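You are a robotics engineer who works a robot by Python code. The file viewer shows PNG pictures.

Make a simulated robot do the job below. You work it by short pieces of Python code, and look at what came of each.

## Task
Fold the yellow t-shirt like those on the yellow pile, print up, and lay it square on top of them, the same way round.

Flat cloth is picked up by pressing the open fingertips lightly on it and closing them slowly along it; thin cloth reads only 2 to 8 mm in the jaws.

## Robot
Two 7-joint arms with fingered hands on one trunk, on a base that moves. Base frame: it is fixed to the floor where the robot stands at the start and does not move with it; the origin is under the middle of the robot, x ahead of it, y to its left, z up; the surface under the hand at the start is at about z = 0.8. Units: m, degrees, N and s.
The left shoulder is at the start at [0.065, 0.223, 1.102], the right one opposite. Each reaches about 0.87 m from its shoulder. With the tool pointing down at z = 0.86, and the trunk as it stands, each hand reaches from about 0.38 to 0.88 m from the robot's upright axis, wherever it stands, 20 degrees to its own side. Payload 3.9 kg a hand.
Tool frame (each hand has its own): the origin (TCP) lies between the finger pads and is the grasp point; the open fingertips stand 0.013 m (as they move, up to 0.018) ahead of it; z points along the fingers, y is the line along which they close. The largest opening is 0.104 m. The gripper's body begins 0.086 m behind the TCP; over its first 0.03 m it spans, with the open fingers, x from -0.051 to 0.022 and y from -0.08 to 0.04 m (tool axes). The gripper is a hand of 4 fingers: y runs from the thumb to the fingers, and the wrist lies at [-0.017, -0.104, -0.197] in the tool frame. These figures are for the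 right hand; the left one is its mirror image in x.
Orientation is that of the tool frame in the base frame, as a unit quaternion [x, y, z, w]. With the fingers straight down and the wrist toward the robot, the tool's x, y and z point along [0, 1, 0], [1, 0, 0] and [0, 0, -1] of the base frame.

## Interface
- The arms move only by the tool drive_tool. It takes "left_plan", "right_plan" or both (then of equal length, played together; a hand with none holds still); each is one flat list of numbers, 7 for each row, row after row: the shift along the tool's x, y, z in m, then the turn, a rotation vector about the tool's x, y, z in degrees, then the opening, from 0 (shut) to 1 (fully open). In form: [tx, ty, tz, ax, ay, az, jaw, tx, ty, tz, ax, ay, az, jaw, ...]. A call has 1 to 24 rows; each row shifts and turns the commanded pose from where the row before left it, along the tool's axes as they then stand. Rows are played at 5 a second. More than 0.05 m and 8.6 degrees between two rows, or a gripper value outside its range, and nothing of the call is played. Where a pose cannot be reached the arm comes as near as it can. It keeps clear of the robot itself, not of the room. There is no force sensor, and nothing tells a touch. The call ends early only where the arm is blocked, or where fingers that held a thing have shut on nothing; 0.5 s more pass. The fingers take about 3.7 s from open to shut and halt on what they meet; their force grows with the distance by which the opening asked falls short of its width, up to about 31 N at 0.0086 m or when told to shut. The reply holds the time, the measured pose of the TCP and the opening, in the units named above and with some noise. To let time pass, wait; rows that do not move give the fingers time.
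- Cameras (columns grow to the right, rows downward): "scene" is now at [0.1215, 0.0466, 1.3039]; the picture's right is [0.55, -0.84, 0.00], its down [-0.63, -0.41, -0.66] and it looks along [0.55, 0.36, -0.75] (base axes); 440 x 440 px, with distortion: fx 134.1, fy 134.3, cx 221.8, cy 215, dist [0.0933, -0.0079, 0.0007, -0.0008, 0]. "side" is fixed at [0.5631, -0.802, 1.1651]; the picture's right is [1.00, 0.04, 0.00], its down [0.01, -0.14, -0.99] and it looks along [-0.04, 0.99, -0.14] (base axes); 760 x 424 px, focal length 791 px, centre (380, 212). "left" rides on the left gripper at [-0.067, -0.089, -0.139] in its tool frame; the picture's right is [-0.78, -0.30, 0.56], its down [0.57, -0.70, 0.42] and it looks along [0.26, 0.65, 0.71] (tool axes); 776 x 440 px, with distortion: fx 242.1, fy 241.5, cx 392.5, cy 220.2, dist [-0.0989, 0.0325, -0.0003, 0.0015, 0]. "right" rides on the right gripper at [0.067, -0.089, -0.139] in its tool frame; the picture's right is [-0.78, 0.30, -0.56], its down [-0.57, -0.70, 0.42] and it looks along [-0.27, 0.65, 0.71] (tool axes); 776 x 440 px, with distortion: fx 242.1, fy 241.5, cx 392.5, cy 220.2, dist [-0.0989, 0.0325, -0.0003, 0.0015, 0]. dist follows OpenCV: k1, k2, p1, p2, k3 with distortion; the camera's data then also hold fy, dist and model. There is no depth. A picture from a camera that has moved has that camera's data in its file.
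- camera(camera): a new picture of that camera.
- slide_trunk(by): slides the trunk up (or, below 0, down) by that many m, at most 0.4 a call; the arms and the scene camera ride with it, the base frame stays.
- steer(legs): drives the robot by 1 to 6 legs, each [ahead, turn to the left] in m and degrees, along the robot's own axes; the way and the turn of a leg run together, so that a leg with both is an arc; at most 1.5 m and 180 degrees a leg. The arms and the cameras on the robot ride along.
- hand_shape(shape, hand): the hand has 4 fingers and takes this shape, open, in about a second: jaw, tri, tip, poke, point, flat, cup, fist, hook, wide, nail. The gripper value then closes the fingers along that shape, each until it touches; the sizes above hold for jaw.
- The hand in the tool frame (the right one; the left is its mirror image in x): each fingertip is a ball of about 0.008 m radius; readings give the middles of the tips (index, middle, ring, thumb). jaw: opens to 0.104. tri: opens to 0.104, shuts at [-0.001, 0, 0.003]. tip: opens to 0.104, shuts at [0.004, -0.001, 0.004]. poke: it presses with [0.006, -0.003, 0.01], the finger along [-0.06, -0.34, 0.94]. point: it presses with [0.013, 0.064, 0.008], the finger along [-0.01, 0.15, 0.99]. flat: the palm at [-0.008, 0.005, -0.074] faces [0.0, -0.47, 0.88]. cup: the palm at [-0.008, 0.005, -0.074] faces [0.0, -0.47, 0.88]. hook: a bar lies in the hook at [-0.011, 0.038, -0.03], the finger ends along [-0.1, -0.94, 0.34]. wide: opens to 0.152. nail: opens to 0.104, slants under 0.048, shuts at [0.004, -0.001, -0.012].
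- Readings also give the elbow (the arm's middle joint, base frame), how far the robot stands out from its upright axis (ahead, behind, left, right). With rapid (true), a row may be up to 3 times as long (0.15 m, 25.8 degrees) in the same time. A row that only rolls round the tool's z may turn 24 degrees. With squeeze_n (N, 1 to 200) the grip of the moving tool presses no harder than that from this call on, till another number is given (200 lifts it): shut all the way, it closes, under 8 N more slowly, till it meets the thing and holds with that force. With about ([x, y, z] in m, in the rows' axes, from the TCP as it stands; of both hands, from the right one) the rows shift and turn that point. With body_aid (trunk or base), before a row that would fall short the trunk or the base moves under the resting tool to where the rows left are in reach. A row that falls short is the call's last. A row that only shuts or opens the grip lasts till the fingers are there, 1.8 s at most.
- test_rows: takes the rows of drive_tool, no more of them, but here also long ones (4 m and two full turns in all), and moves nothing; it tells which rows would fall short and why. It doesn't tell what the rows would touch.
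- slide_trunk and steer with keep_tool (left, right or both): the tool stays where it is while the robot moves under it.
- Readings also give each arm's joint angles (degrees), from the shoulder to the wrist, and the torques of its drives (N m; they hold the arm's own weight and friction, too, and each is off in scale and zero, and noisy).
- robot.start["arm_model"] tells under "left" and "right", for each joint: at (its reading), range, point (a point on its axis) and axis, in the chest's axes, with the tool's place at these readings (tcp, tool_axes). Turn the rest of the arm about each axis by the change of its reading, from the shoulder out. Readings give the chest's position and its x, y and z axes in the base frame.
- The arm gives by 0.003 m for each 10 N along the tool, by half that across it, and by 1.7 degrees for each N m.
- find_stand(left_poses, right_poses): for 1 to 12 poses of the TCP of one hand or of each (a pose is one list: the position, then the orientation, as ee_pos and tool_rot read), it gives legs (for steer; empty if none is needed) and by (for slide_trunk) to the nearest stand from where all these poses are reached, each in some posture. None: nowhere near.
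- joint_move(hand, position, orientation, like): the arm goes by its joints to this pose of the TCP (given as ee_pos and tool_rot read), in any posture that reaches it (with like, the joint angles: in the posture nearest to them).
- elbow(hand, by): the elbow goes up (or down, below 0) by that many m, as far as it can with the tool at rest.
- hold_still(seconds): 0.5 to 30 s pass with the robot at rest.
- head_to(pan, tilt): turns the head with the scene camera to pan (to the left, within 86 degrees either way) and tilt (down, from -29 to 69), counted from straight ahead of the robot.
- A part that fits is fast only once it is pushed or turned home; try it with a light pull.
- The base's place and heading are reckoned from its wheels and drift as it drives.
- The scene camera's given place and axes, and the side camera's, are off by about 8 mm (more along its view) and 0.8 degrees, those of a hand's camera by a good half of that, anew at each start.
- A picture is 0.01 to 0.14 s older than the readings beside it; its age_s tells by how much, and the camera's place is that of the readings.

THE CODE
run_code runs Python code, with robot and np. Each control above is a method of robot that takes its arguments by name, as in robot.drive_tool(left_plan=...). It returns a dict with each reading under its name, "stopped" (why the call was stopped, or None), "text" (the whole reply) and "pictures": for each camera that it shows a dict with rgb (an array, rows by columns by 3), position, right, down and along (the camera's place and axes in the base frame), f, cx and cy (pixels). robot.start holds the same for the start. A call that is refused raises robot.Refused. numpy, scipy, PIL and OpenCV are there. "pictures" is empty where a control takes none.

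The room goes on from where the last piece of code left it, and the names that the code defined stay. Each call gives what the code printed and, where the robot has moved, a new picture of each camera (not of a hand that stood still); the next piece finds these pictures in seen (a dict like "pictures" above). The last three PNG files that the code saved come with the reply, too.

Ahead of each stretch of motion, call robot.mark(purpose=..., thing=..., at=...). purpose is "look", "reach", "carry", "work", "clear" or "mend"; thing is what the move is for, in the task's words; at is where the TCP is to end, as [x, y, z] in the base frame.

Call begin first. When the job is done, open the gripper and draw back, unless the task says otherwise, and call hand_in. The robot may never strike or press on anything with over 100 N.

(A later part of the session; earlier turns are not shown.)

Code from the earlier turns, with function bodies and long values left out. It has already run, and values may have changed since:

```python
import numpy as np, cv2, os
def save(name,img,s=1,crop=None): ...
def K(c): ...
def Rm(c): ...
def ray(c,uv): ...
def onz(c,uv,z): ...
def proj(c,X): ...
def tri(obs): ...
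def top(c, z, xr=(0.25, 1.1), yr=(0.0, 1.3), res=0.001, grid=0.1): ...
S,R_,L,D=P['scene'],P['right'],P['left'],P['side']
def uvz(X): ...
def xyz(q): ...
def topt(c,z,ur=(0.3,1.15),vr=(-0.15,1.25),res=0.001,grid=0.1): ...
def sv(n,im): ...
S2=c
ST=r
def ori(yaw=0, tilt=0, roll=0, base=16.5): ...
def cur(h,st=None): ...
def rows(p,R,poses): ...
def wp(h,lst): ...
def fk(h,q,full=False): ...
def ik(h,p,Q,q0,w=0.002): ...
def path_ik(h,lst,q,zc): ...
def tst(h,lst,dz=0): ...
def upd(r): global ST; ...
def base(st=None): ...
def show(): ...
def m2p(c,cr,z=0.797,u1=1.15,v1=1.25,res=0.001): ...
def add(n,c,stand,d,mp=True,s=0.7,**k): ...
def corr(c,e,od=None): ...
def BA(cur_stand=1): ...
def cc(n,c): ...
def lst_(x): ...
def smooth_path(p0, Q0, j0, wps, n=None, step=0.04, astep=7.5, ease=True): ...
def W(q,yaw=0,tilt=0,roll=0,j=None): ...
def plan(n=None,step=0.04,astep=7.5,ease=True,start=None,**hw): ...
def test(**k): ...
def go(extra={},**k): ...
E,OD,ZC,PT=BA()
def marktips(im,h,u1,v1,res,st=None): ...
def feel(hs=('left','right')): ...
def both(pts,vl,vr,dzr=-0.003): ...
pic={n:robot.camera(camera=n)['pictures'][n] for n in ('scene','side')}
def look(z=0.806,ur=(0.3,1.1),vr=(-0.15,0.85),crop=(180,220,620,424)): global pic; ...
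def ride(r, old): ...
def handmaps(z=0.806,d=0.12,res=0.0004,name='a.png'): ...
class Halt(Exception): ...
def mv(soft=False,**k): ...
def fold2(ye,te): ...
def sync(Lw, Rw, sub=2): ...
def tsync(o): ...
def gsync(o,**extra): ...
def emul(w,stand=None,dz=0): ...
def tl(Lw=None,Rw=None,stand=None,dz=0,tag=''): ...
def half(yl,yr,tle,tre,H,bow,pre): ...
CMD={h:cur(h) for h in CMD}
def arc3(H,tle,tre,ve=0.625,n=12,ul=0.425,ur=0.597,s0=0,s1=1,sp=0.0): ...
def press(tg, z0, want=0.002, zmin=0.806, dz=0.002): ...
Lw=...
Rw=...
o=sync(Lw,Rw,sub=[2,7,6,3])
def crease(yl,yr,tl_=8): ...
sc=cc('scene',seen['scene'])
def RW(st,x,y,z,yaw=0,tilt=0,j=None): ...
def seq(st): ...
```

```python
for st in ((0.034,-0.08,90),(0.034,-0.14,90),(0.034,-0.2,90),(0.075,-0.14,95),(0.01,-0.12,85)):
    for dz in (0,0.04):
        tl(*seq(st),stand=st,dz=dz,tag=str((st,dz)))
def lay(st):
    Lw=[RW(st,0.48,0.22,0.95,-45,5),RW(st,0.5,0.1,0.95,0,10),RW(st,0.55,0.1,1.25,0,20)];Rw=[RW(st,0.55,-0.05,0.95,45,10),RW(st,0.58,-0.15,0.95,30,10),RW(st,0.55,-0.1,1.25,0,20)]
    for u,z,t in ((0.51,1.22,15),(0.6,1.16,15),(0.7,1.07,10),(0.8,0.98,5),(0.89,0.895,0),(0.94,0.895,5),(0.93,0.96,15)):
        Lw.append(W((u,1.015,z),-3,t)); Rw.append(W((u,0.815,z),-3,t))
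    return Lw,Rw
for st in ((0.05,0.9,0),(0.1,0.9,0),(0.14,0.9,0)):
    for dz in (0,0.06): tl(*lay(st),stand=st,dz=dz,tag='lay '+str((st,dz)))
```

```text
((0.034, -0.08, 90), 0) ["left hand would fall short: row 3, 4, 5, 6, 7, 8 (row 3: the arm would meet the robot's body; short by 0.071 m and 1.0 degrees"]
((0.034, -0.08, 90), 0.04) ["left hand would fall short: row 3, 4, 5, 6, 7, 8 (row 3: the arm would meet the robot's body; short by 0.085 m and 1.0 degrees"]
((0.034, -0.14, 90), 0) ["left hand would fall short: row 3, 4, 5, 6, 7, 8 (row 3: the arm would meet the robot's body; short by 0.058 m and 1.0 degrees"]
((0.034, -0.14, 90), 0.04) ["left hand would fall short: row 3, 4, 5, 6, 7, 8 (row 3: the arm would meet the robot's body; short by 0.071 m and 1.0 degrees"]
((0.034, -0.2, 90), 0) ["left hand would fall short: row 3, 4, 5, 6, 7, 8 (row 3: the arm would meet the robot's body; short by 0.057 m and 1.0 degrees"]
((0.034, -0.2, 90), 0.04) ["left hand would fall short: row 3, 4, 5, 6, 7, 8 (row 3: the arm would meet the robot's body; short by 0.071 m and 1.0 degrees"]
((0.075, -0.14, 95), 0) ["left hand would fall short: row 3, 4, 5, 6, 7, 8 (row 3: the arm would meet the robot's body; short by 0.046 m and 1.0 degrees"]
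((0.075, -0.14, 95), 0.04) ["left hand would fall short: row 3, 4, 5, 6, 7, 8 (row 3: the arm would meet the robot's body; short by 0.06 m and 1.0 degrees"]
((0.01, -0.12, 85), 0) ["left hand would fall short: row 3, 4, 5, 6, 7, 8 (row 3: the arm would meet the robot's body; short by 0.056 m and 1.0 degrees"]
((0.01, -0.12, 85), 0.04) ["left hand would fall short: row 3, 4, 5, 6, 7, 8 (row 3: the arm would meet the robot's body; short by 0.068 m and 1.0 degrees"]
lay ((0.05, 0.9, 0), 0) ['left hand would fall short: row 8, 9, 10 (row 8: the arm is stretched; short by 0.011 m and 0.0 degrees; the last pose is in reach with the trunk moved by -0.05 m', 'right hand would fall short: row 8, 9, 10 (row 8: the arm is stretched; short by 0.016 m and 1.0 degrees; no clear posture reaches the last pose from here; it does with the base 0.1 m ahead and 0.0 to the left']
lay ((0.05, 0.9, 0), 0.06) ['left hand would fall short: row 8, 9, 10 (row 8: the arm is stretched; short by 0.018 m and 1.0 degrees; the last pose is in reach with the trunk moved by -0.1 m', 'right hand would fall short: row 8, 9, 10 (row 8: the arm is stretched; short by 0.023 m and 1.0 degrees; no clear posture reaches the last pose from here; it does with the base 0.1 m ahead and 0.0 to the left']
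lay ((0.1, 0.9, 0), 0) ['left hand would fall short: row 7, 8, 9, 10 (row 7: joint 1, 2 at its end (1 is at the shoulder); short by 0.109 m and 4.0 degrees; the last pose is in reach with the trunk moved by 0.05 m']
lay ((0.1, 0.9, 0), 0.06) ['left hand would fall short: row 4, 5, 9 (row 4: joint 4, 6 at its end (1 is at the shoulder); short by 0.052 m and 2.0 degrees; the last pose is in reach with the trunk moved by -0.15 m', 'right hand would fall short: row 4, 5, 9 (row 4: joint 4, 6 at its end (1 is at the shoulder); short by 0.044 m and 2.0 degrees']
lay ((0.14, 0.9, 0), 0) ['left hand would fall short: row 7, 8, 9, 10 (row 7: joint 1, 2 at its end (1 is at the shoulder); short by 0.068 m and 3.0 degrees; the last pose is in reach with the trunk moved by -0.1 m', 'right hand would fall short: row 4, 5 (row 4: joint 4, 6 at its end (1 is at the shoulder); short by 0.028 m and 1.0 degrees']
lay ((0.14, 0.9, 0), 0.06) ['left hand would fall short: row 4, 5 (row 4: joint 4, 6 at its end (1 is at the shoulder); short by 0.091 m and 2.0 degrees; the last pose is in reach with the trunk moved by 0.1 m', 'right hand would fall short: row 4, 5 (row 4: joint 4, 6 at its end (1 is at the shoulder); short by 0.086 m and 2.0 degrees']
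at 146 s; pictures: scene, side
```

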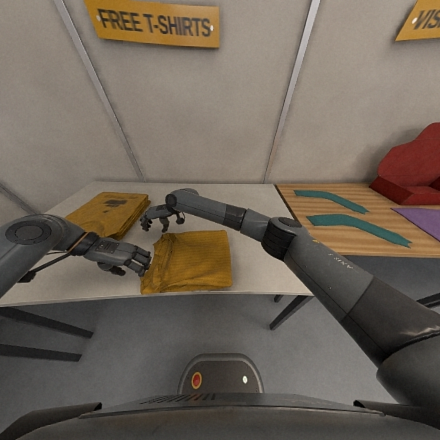

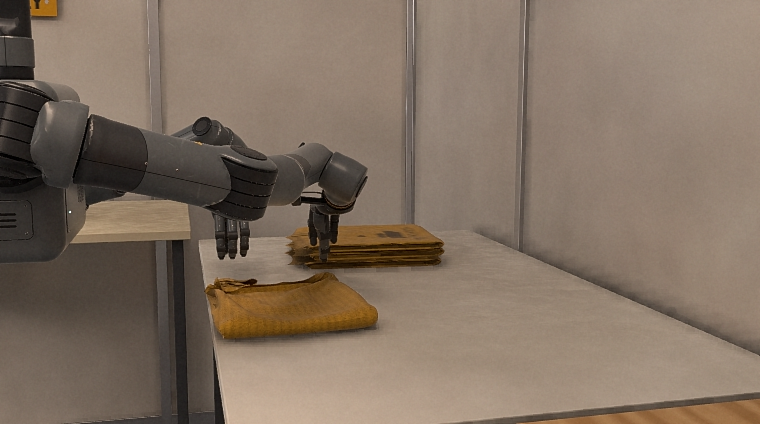

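```python
robot.mark(purpose="reach",thing="folded yellow t-shirt, by its crease",at=lst_(xyz([0.40,0.30,0.82])))
st=(0.04,-0.08,70)
Lw=[RW(st,0.48,0.22,0.95,-45,5,j=0.45),RW(st,0.51,0.05,0.96,-5,10,j=0.42),W((0.40,0.295,0.94),88,15,j=0.38)]
Rw=[RW(st,0.56,0.0,0.95,55,14,j=0.45),RW(st,0.58,-0.22,0.96,30,14,j=0.42),W((0.605,0.302,0.94),88,15,j=0.38)]
o=sync(emul(Lw,st),emul(Rw,st),sub=[8,6,8])
if tsync(o):
    gsync(o)
    (bu,bv),bh=base()
    d=np.array(st[:2])-[bu,bv]; a=np.degrees(np.arctan2(-d[1],-d[0]))
    old=ST; r=upd(robot.steer(legs=[[0,float(a-bh)],[-float(np.linalg.norm(d)),0],[0,float(70-a)]])); ride(r,old)
    upd(robot.head_to(pan=-25,tilt=42))
    feel(); show()
    look(z=0.81,ur=(0.3,0.75),vr=(0.1,0.8),crop=(180,180,480,380))
    handmaps(z=0.815,d=0.15,res=0.0005,name='c.png')
```

```text
22 ['every row is in reach']
l z 0.9396 dev [-0.2  0.1 -0.5] rot [-0.1 -0.   0.2] w 0.0398 tipz [4.2 4.4 1.3 3.2] tipy [ 27.1  26.8  28.2 -29.1] tq [12.56, 1.54, 9.06, 0.72, -1.57, -0.37, -0.07]
r z 0.9391 dev [ 0.1 -0.5 -0.8] rot [0.2 0.1 0. ] w 0.0391 tipz [3.7 4.3 0.6 3. ] tipy [ 27.2  28.1  28.2 -28.5] tq [8.54, 10.85, 9.3, 0.69, -0.66, 1.33, -0.09]
left uvz [0.3953 0.2836 0.9396] yaw,tilt,roll [86.7 15.2  0.1] w 0.0398 q [84.4, -1.5, -78.9, 89.5, 33.9, -114.2, 115.8]
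right uvz [0.6008 0.286  0.9391] yaw,tilt,roll [86.8 14.8  0.1] w 0.0391 q [39.5, 114.9, -57.5, 122.4, 92.4, -13.2, 11.6]
base (array([ 0.03  , -0.0824]), 68.8) chest [0.0505, -0.0722, 1.1221] t 159.8
at 160 s; pictures: scene, right, left, side, a.png, b.png, c.png
```

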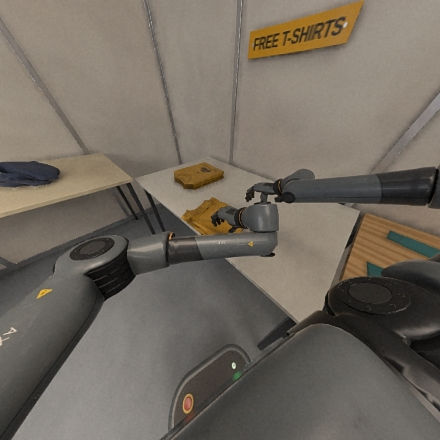

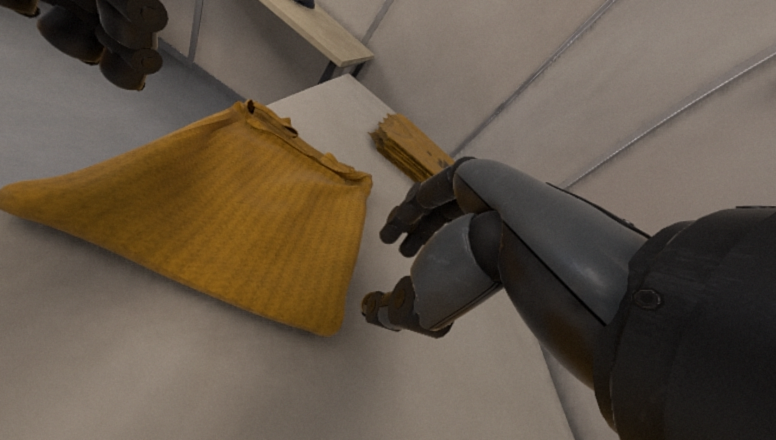

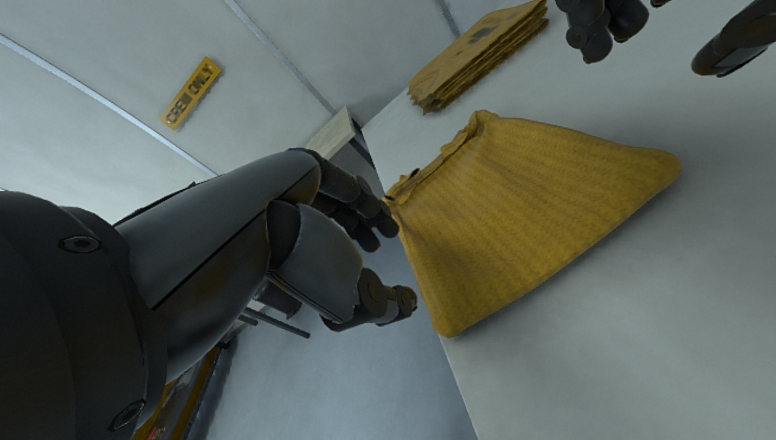

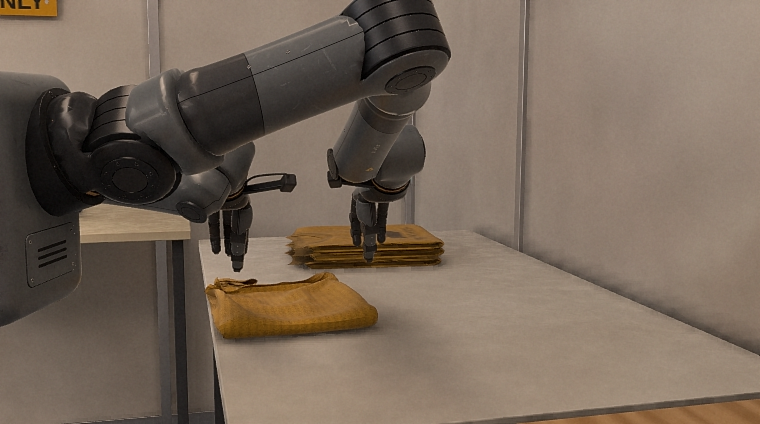

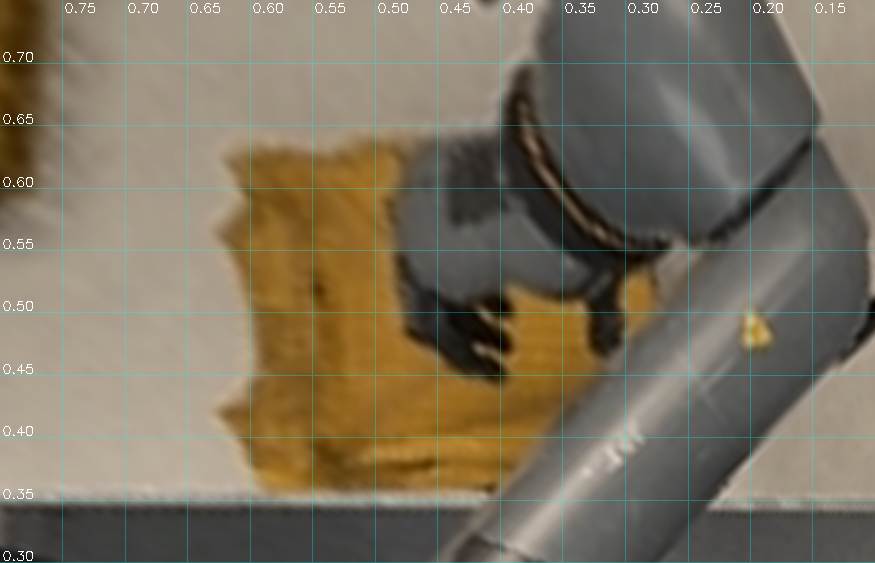

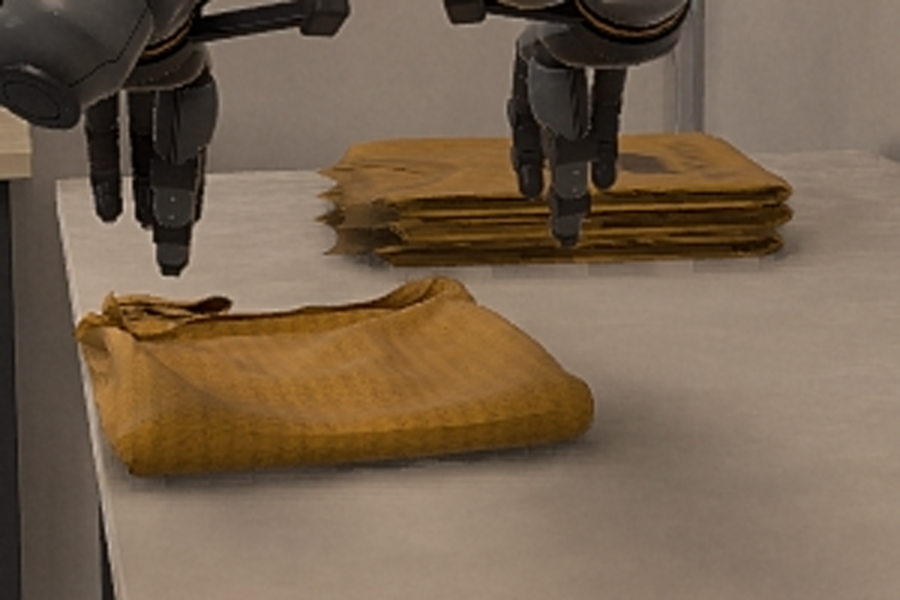

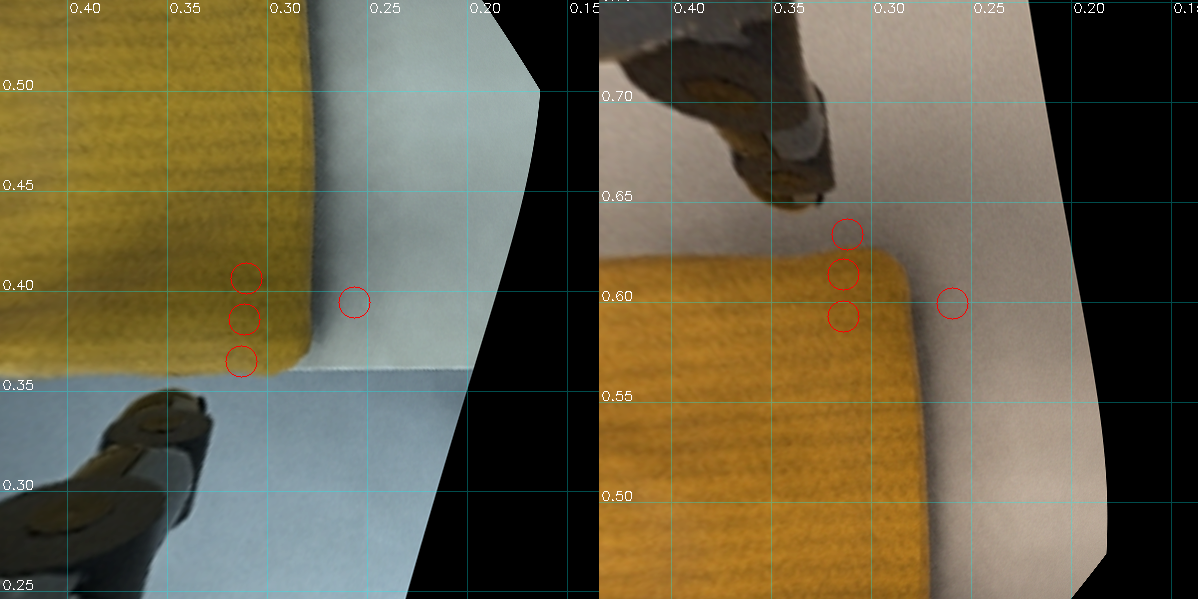

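```python
CMD={h:cur(h) for h in CMD}
(bu,bv),bh=base(); st=(bu,bv,bh)
def pk(yaw,t0,t1):
    Lw=[W((0.397,0.295,0.87),yaw,t0),W((0.397,0.295,0.82),yaw,t0),W((0.397,0.295,0.82),yaw,t1),W((0.397,0.31,0.9),yaw,t1),W((0.397,0.34,1.0),yaw,t1),W((0.397,0.36,1.1),yaw,t1),W((0.397,0.37,1.2),yaw,t1),RW(st,0.56,0.0975,1.25,0,20)]
    Rw=[W((0.592,0.299,0.87),89,15),W((0.592,0.299,0.82),89,15),W((0.592,0.299,0.82),89,23),W((0.592,0.314,0.9),89,23),W((0.592,0.344,1.0),89,23),W((0.592,0.364,1.1),89,23),W((0.592,0.374,1.2),89,23),RW(st,0.56,-0.0975,1.25,0,20)]
    return Lw,Rw
for a in ((88,15,23),(84,15,23),(80,15,20)): tl(*pk(*a),tag=str(a))
```

```text
(88, 15, 23) ['every row is in reach']
(84, 15, 23) ['every row is in reach']
(80, 15, 20) ['every row is in reach']
at 160 s; pictures: scene, side
```

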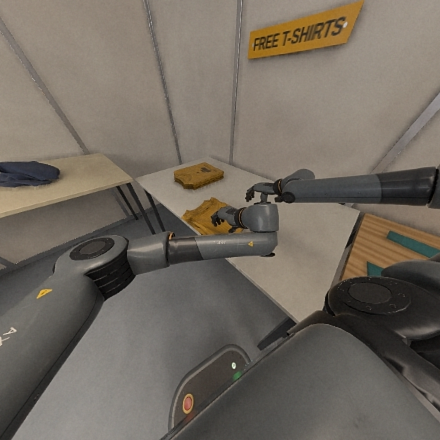

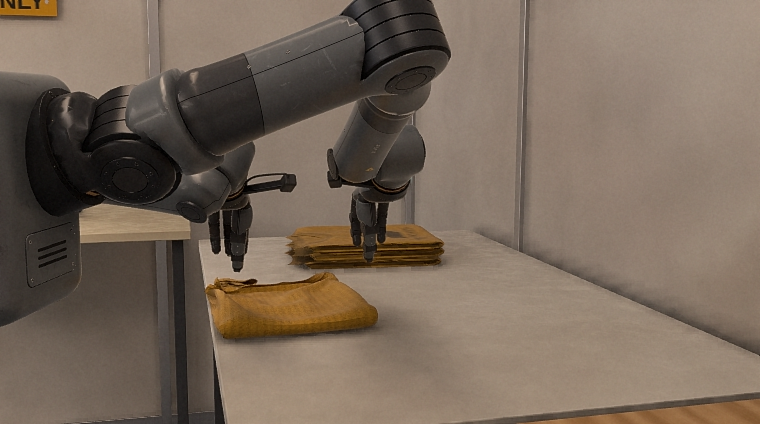

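```python
mv(left=[W((0.397,0.293,0.87),88,15),W((0.397,0.294,0.829),88,15)],right=[W((0.592,0.297,0.87),89,15),W((0.592,0.298,0.828),89,15)],n=9); feel()
press(('left','right'),None)
c=robot.camera(camera='side')['pictures']['side']; save('b.png',c['rgb'],6,(195,250,405,360))
```

```text
l z 0.8294 dev [ 0.  -0.4  0.4] rot [-0.  -0.2  0.1] w 0.0398 tipz [4.2 4.4 1.3 3.2] tipy [ 27.1  26.8  28.2 -29.1] tq [12.46, 3.83, 8.57, -1.26, -1.46, -0.55, -0.1]
r z 0.8280 dev [-0.1  0.5  0. ] rot [-0.  -0.2  0.3] w 0.0391 tipz [3.7 4.3 0.6 3. ] tipy [ 27.2  28.1  28.2 -28.5] tq [9.73, 11.89, 9.52, 2.54, -0.44, 1.02, -0.12]
{'left': (np.float64(0.8254), np.float64(0.002)), 'right': (np.float64(0.8205), np.float64(0.0025))}
l z 0.8254 dev [ 0.2 -0.3  2.4] rot [ 0.2 -0.3  0.1] w 0.0398 tipz [4.2 4.4 1.3 2.7] tipy [ 27.1  26.8  28.2 -28.8] tq [11.14, 2.7, 6.88, -1.33, -0.91, -0.3, -0.04]
r z 0.8205 dev [-0.8 -0.2  2.5] rot [-0.2 -0.1 -0.2] w 0.0393 tipz [3.7 4.3 0.6 3. ] tipy [ 27.2  28.1  28.2 -28.5] tq [7.67, 11.29, 8.44, 2.83, -0.4, 0.84, -0.08]
at 165 s; pictures: scene, right, left, side, b.png
```

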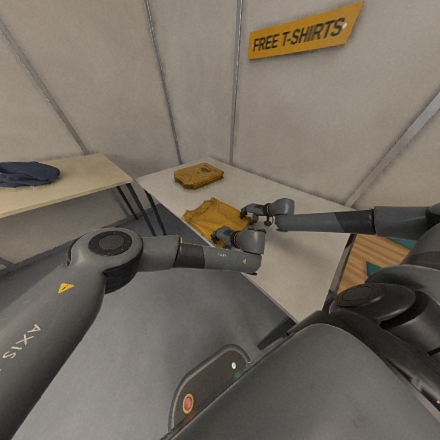

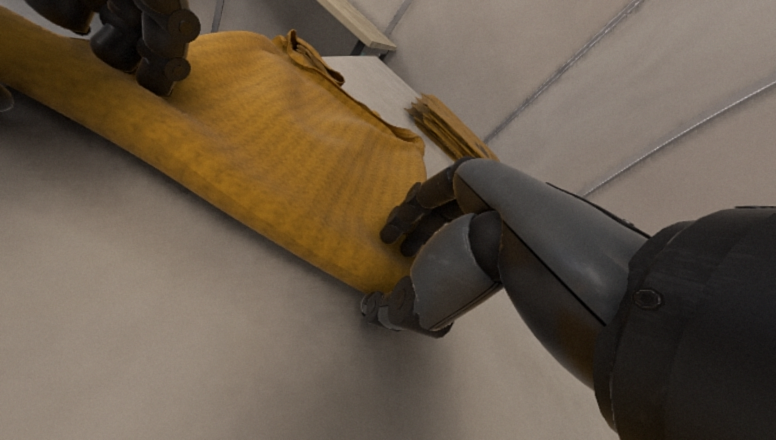

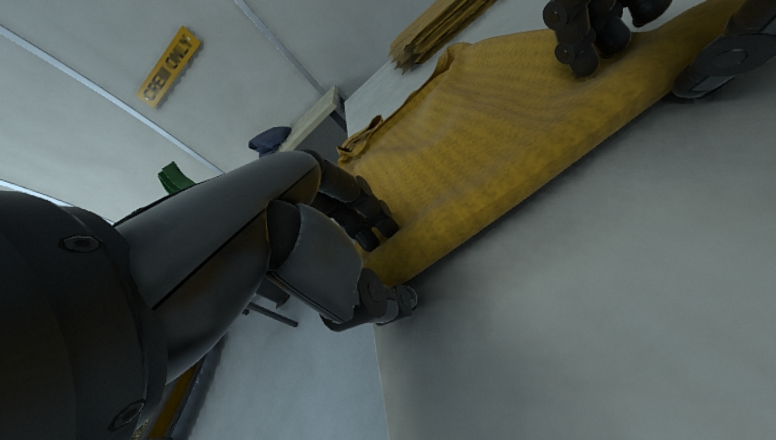

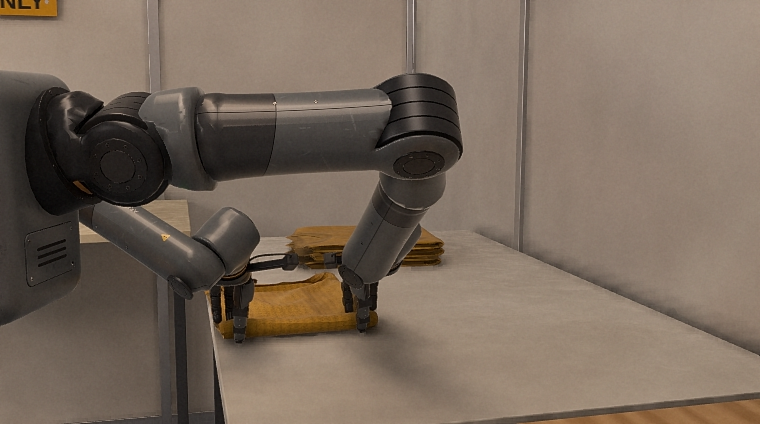

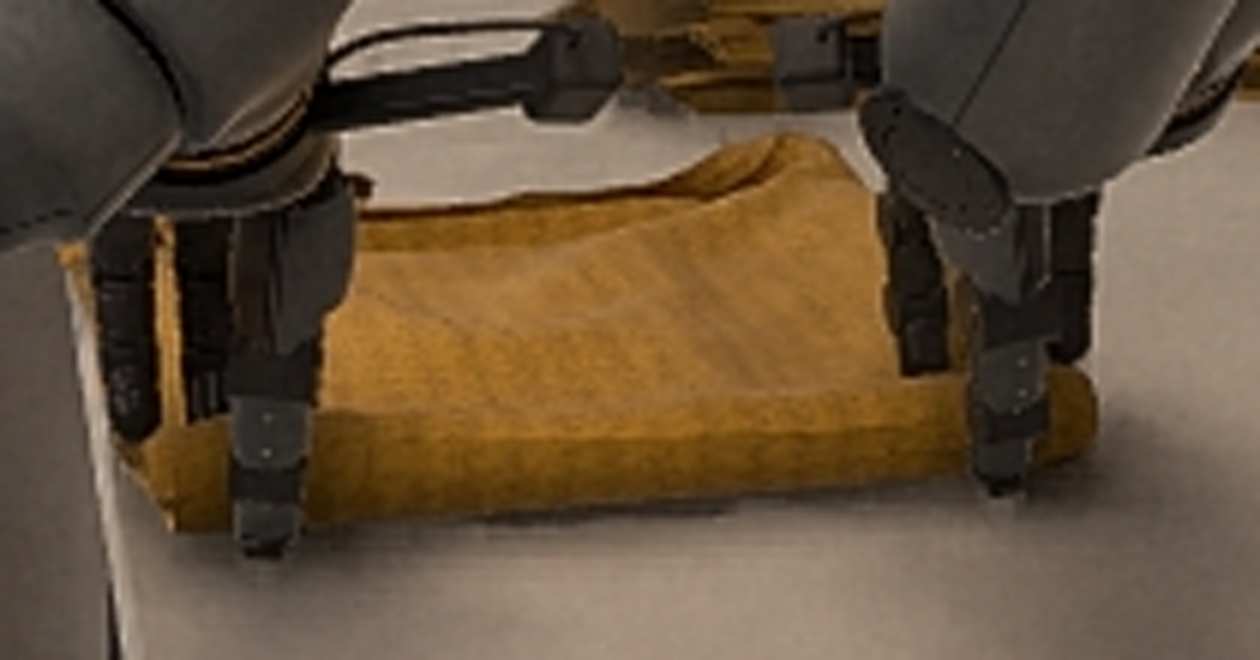

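```python
zl,zr=CMD['left'][0][2],CMD['right'][0][2]
o=sync([W((0.397,0.294,zl-0.0005),88,17,j=0.2),W((0.397,0.294,zl-0.001),88,21,j=0.0),W((0.397,0.294,zl-0.001),88,21,j=0.0)],[W((0.592,0.298,zr-0.0005),89,17,j=0.2),W((0.592,0.298,zr-0.001),89,21,j=0.0),W((0.592,0.298,zr-0.001),89,21,j=0.0)],sub=[5,6,1])
gsync(o); feel()
if min(ST['left_gripper_width'],ST['right_gripper_width'])>0.005:
    robot.mark(purpose="carry",thing="folded yellow t-shirt",at=lst_(xyz([0.89,1.01,0.90])))
    o=sync([W((0.397,0.30,0.86),88,21),W((0.396,0.315,0.925),88,20)],[W((0.592,0.304,0.856),89,21),W((0.593,0.319,0.921),89,20)],sub=[4,4]); gsync(o); feel()
c=robot.camera(camera='side')['pictures']['side']; save('b.png',c['rgb'],6,(195,220,405,360))
```

```text
l z 0.8248 dev [ 0.3 -0.2  2.8] rot [-0.2 -0.1 -0.1] w 0.0097 tipz [ 4.2  3.   1.1 -0.9] tipy [15.  14.   6.6 -6.9] tq [10.22, 3.09, 6.79, -1.21, -0.48, -0.15, -0.1]
r z 0.8196 dev [-0.7  0.5  2.6] rot [-0.1 -0.1 -0.3] w 0.0117 tipz [ 4.1  4.2  0.5 -0.6] tipy [15.2 15.5 10.8 -3.9] tq [6.49, 11.47, 8.28, 3.67, -0.25, 0.69, -0.18]
l z 0.9256 dev [0.  0.2 0.6] rot [-0.1 -0.1 -0.1] w 0.0092 tipz [ 4.2  3.   1.1 -0.9] tipy [15.  14.   6.6 -6.9] tq [12.6, 4.46, 8.48, -2.15, -1.55, -0.68, -0.02]
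r z 0.9211 dev [0.1 0.6 0.1] rot [ 0. -0. -0.] w 0.0103 tipz [ 4.3  3.7  1.2 -0.1] tipy [15.5 14.5  9.5 -5.9] tq [9.99, 11.41, 10.54, 1.09, -0.64, 1.29, -0.1]
at 171 s; pictures: scene, right, left, side, b.png
```

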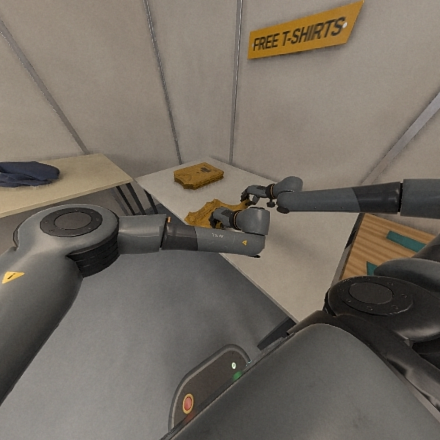

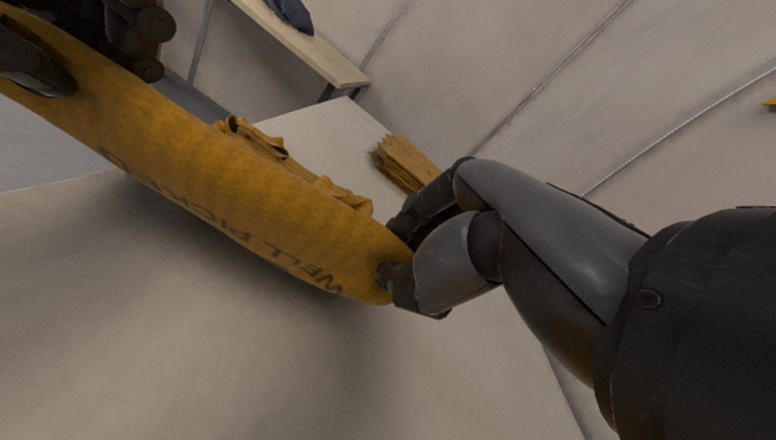

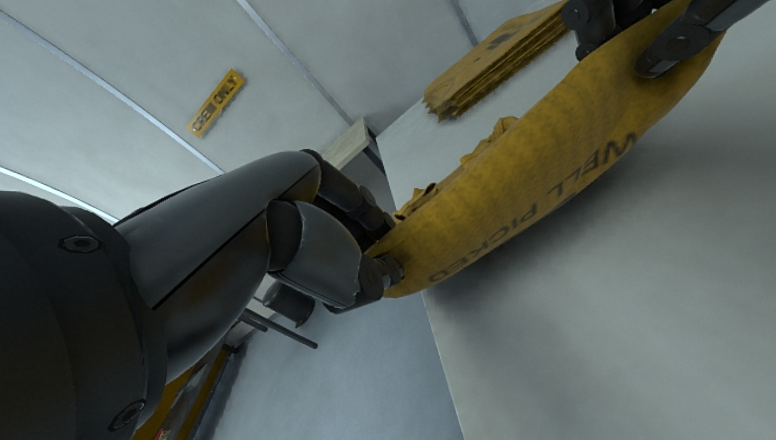

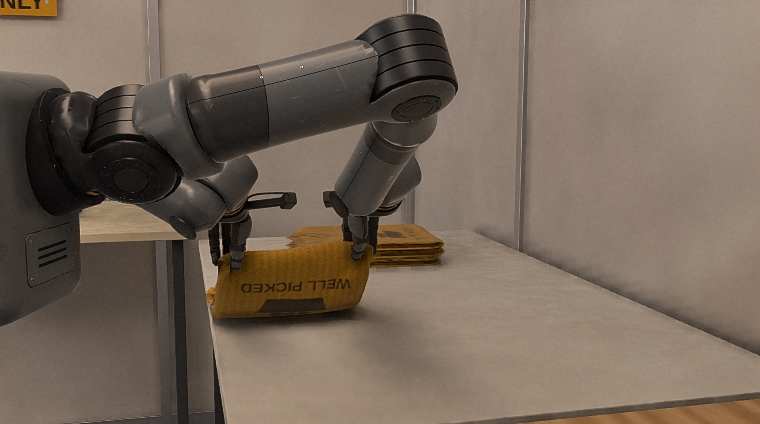

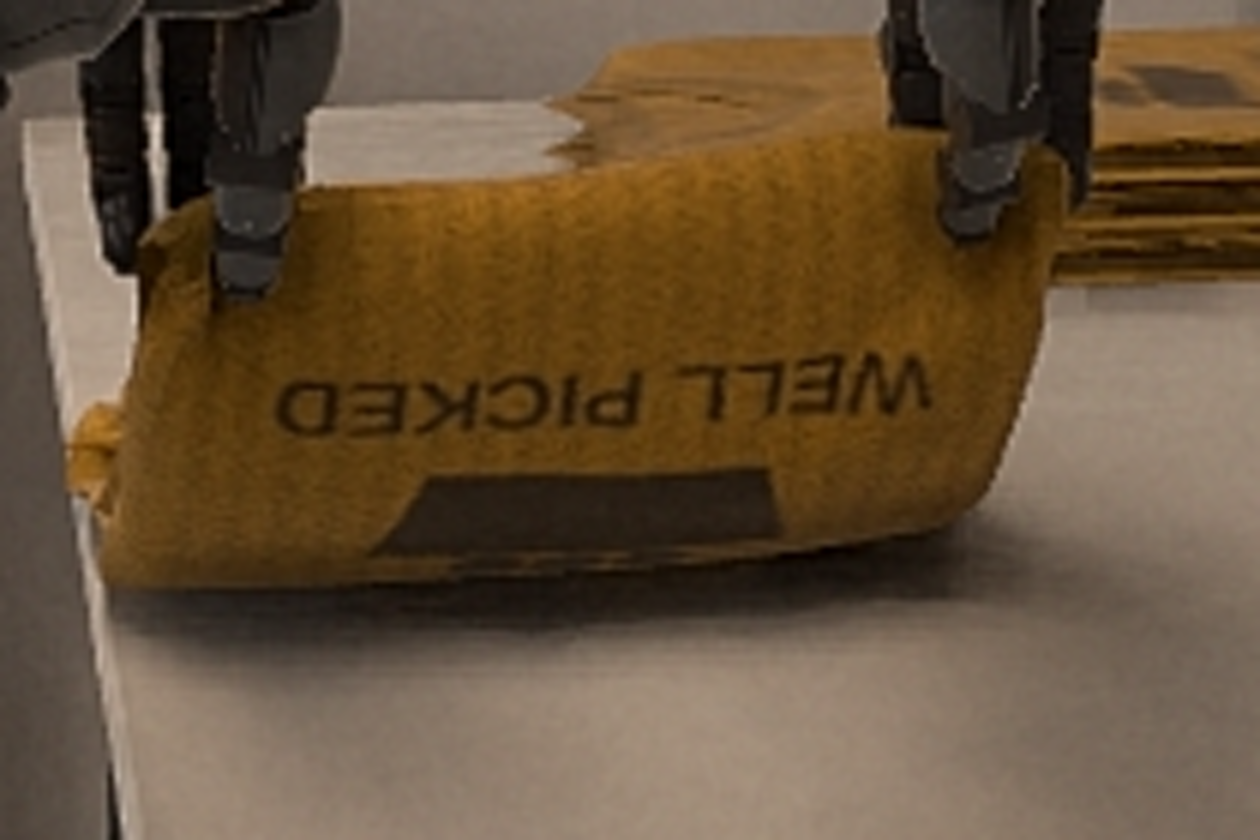

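```python
def pair(c,z,yaw,tilt,sep=0.198,dzr=-0.004,j=None):
    a=np.radians(yaw); n=np.array([-np.sin(a),np.cos(a)]); c=np.array(c)
    return W((*(c+n*sep/2),z),yaw,tilt,0,j),W((*(c-n*sep/2),z+dzr),yaw,tilt,0,j)
def pairs(l,**k):
    p=[pair(*a,**k) for a in l]; return [x[0] for x in p],[x[1] for x in p]
(bu,bv),bh=base(); a=np.radians(bh); cc_=(bu+0.58*np.cos(a),bv+0.58*np.sin(a))
l=[((0.494,0.345),1.02,88.5,20),((0.492,0.385),1.12,88,20),((0.48,0.42),1.20,87,20),((0.43,0.44),1.245,83,20),((0.32,0.455),1.255,74,20),(cc_,1.255,bh,20)]
o=sync(*pairs(l),sub=[5,4,5,4,6,6])
if tsync(o):
    gsync(o); feel(); show()
    upd(robot.head_to(pan=0,tilt=42))
    c=robot.camera(camera='side')['pictures']['side']; save('b.png',c['rgb'],3,(0,0,400,380))
```

```text
30 ['every row is in reach']
l z 1.2554 dev [-1.8  0.1  0.4] rot [-0.2 -0.3 -0.1] w 0.009 tipz [4.2 4.4 1.1 0.6] tipy [15.  13.1  6.6 -7.1] tq [12.1, 2.58, 8.79, -5.36, -1.76, 0.24, -0.07]
r z 1.2522 dev [0.1 0.  1.2] rot [ 0.1 -0.1 -0.1] w 0.0101 tipz [ 4.3  3.7  1.2 -0.3] tipy [15.5 14.5  9.5 -5. ] tq [13.74, 4.71, 9.19, -0.34, -1.35, 0.86, -0.15]
left uvz [0.1457 0.4942 1.2554] yaw,tilt,roll [68.9 20.2 -0.3] w 0.009 q [105.6, 72.4, -65.1, 118.0, 69.3, -82.7, 72.0]
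right uvz [0.3322 0.4226 1.2522] yaw,tilt,roll [68.9 19.9 -0.1] w 0.0101 q [95.9, 67.9, -53.9, 117.4, 64.8, -88.7, 69.2]
base (array([ 0.03  , -0.0824]), 68.8) chest [0.0508, -0.0717, 1.1225] t 178.6
at 180 s; pictures: scene, right, left, side, b.png
```

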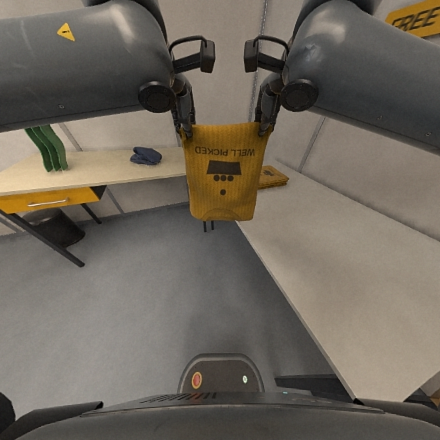

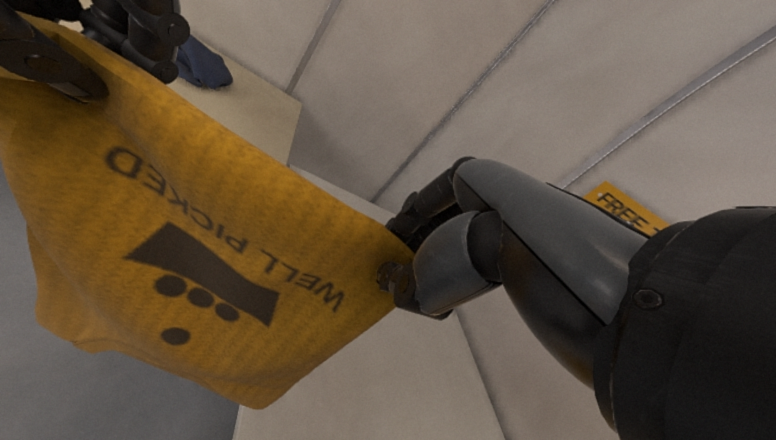

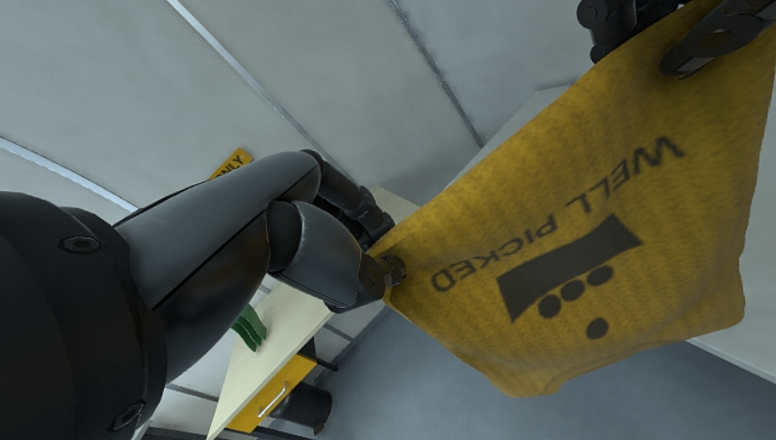

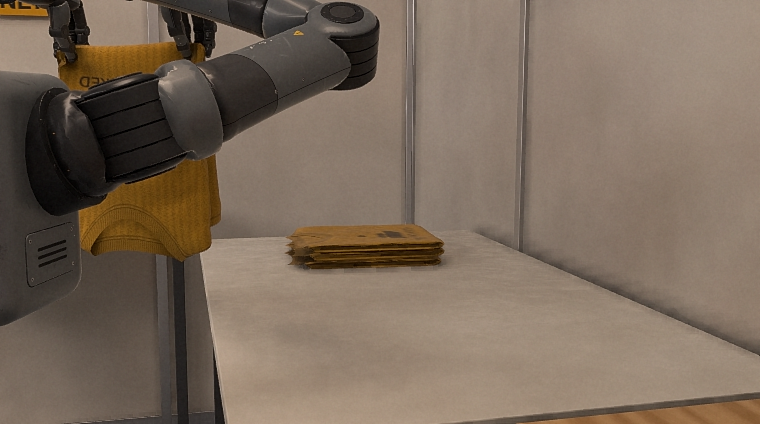

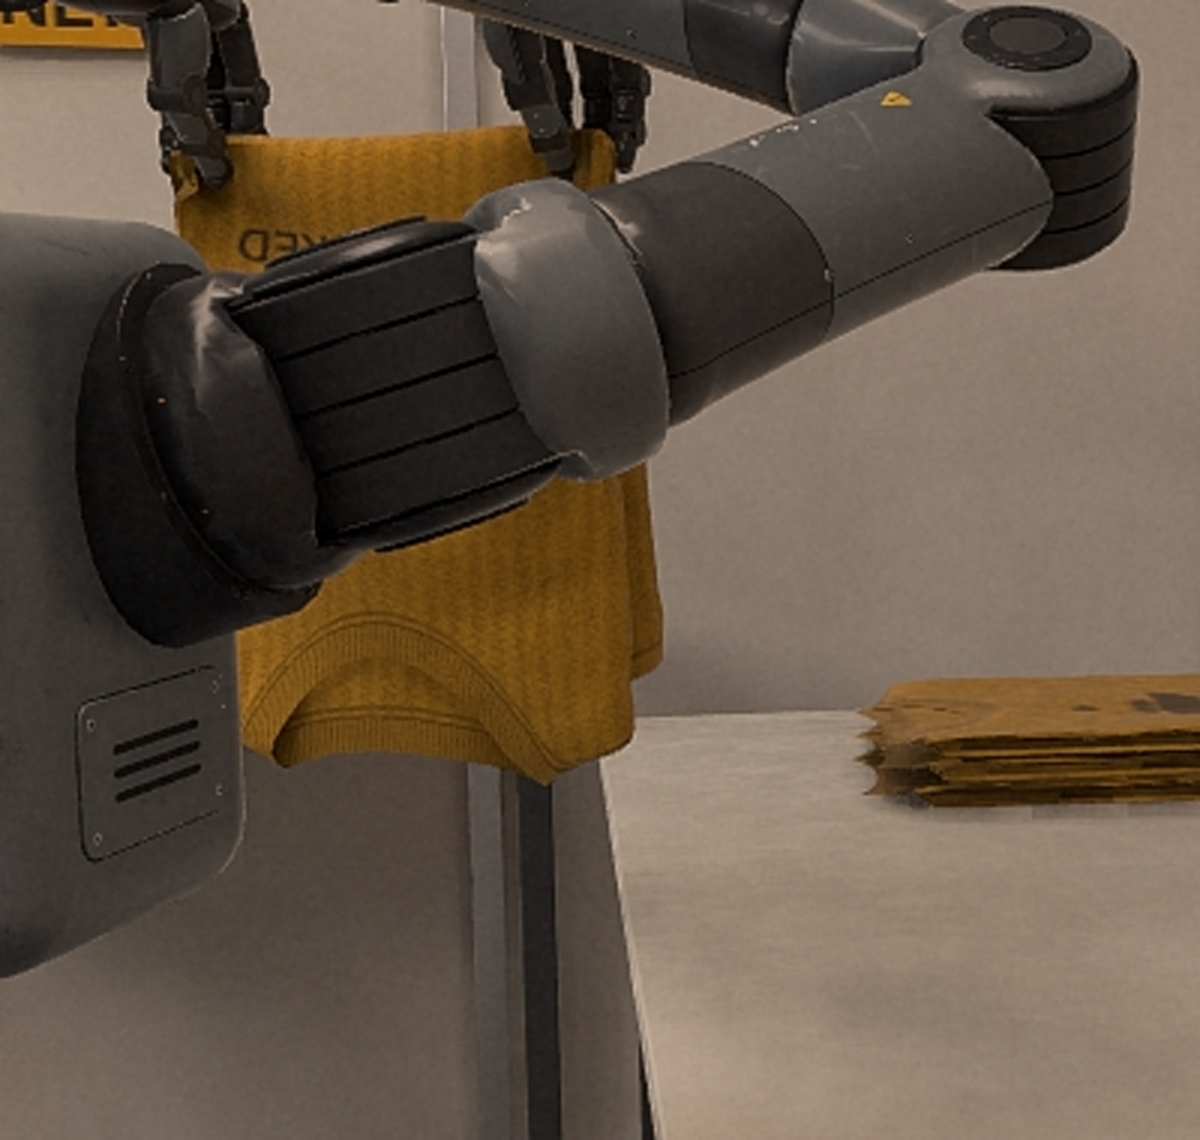

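```python
P5={k:dict(v) for k,v in seen.items()}
sd=cc('side',P5['side']); s5=cc('scene',P5['scene']); s2=corr(S2,E[0],OD[0])
print('collar tip',uvz(tri([(sd,(182,261)),(s5,(240,220))])[0]))
X,e=tri([(cc('side',D),(190,231.5)),(s2,(481/2.5,418/2.5))]); print('side table corner',uvz(X),e); zt=X[2]
print('far corner',uvz(onz(cc('side',D),(187,200),zt)),'cap',uvz(onz(s2,(325/2.5,410/2.5),zt)),uvz(onz(s5,(146,163),zt)),'front edge',uvz(onz(s2,(0,480/2.5),zt)),uvz(onz(s5,(10,190),zt)))
print('floor/wall',uvz(onz(s5,(150,209),0)),uvz(onz(s2,(380/2.5,522/2.5),0)))
print(ST['stands out'])
```

```text
collar tip [0.3161 0.436  0.9041]
side table corner [0.3438 1.2189 0.8343] [array([ 1.2, -1. ]), array([-0.3,  0.4])]
far corner [0.3439 1.9312 0.8343] cap [-0.1175  1.4664  0.8343] [-0.1085  1.4813  0.8343] front edge [-0.7017  1.2267  0.8343] [-0.7944  1.2133  0.8343]
floor/wall [-0.3429  1.9489  0.    ] [-0.1748  1.9554  0.    ]
[0.63, 0.24, 0.47, 0.47]
at 180 s; pictures: none, as the robot has not moved
```

```python
def laypath(te=8,t0=28):
    return [((0.505,0.925),1.25,-3,t0),((0.505,0.925),1.215,-3,t0),((0.545,0.923),1.172,-3,t0-3),((0.62,0.919),1.13,-3,t0-8),((0.75,0.912),1.035,-3,te+5),((0.85,0.907),0.945,-3,te),((0.89,0.905),0.895,-3,te),((0.925,0.903),0.895,-3,te+7),((0.92,0.903),0.95,-3,te+14)]
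for u0 in (0.05,0.07,0.09,0.11):
    for t0 in (20,32):
        tl(*pairs(laypath(8,t0)),stand=(u0,0.93,-3),tag=str((u0,t0)))
```

```text
(0.05, 20) ['right hand would fall short: row 8 (row 8: the arm is stretched; short by 0.016 m and 3.0 degrees']
(0.05, 32) ['left hand would fall short: row 1, 2, 3, 8 (row 1: joint 4, 6 at its end (1 is at the shoulder); short by 0.005 m and 0.0 degrees', 'right hand would fall short: row 2, 8 (row 2: joint 4, 6 at its end (1 is at the shoulder); short by 0.024 m and 0.0 degrees']
(0.07, 20) ['left hand would fall short: row 2 (row 2: joint 4, 6 at its end (1 is at the shoulder); short by 0.01 m and 0.0 degrees']
(0.07, 32) ['left hand would fall short: row 1, 2, 3 (row 1: joint 4, 6 at its end (1 is at the shoulder); short by 0.02 m and 2.0 degrees', 'right hand would fall short: row 1, 2, 3 (row 1: joint 4, 6 at its end (1 is at the shoulder); short by 0.011 m and 1.0 degrees']
(0.09, 20) ['left hand would fall short: row 2, 3 (row 2: joint 4, 6 at its end (1 is at the shoulder); short by 0.029 m and 0.0 degrees', 'right hand would fall short: row 2, 3 (row 2: joint 4, 6 at its end (1 is at the shoulder); short by 0.017 m and 0.0 degrees']
(0.09, 32) ['left hand would fall short: row 1, 2, 3, 4 (row 1: joint 4, 6 at its end (1 is at the shoulder); short by 0.035 m and 3.0 degrees', 'right hand would fall short: row 1, 2, 3 (row 1: joint 4, 6 at its end (1 is at the shoulder); short by 0.028 m and 2.0 degrees']
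(0.11, 20) ['left hand would fall short: row 1, 2, 3, 4 (row 1: joint 4, 6 at its end (1 is at the shoulder); short by 0.009 m and 0.0 degrees', 'right hand would fall short: row 2, 3 (row 2: joint 4, 6 at its end (1 is at the shoulder); short by 0.033 m and 0.0 degrees']
(0.11, 32) ['left hand would fall short: row 1, 2, 3, 4 (row 1: joint 4, 6 at its end (1 is at the shoulder); short by 0.052 m and 3.0 degrees', 'right hand would fall short: row 1, 2, 3, 4 (row 1: joint 4, 6 at its end (1 is at the shoulder); short by 0.045 m and 3.0 degrees']
at 180 s; pictures: scene, side
```

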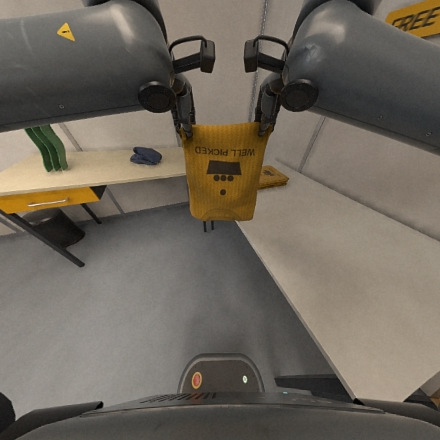

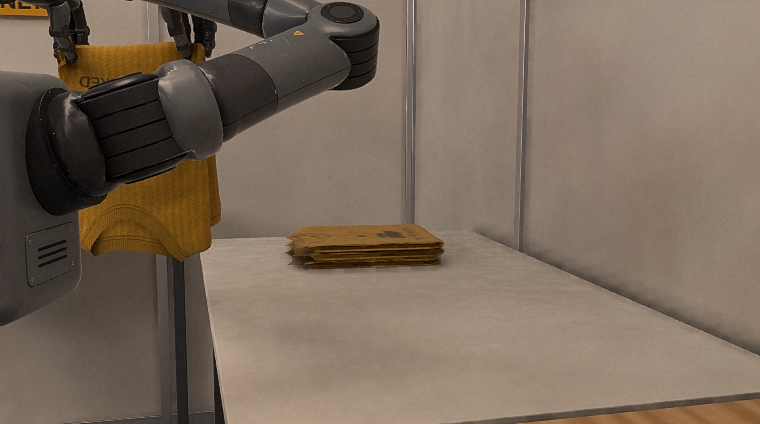

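```python
from scipy.optimize import brentq
(bu,bv),bh=base(); uf,vf,hf,Rr=-0.065,0.885,2.0,0.19
C_=np.array([uf,vf])+Rr*np.array([np.sin(np.radians(hf)),-np.cos(np.radians(hf))])
def tang(a):
    a=np.radians(a); S_=C_+Rr*np.array([-np.sin(a),np.cos(a)]); d=S_-[bu,bv]; return d[0]*np.sin(a)-d[1]*np.cos(a),np.linalg.norm(d)
a=brentq(lambda a:tang(a)[0],80,140); dist=tang(a)[1]
legs=[[0,float(a-bh)],[float(dist),0],[float(Rr*np.radians(a-hf)),float(hf-a)]]; print(legs,C_)
robot.mark(purpose="carry",thing="folded yellow t-shirt, to the yellow pile",at=lst_(xyz([0.89,1.005,0.895])))
old=ST; r=upd(robot.steer(legs=legs)); ride(r,old); feel(); show()
c=robot.camera(camera='side')['pictures']['side']; save('b.png',c['rgb'],3,(150,0,480,300))
```

```text
[[0, 41.737648551507746], [0.7591307370132017, 0], [0.3599244726232902, -108.53764855150774]] [-0.0584  0.6951]
l z 1.2547 dev [-1.   1.5 -0.4] rot [ 0.  -0.2  0.3] w 0.0039 tipz [ 5.   3.7 -0.6  0.7] tipy [14.   9.8  4.4 -6.1] tq [12.66, 2.16, 8.62, -4.75, -1.7, 0.17, -0.06]
r z 1.2517 dev [-0.   0.6  0.6] rot [ 0.1 -0.3  0.3] w 0.006 tipz [4.2 4.9 2.2 0.2] tipy [11.7 15.7 10.  -6.5] tq [14.41, 4.76, 9.06, 0.07, -1.43, 0.67, -0.1]
left uvz [0.518  1.0214 1.2547] yaw,tilt,roll [ 2.8 20.  -0.1] w 0.0039 q [105.4, 72.3, -64.9, 118.0, 69.4, -82.6, 71.5]
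right uvz [0.5297 0.8228 1.2517] yaw,tilt,roll [ 2.8 19.9 -0.2] w 0.006 q [96.0, 67.6, -54.0, 117.2, 64.5, -89.3, 69.6]
base (array([-0.0563,  0.8896]), 2.8999999999999986) chest [-0.3073, 0.8388, 1.1227] t 191.3
at 192 s; pictures: scene, right, left, side, b.png
```

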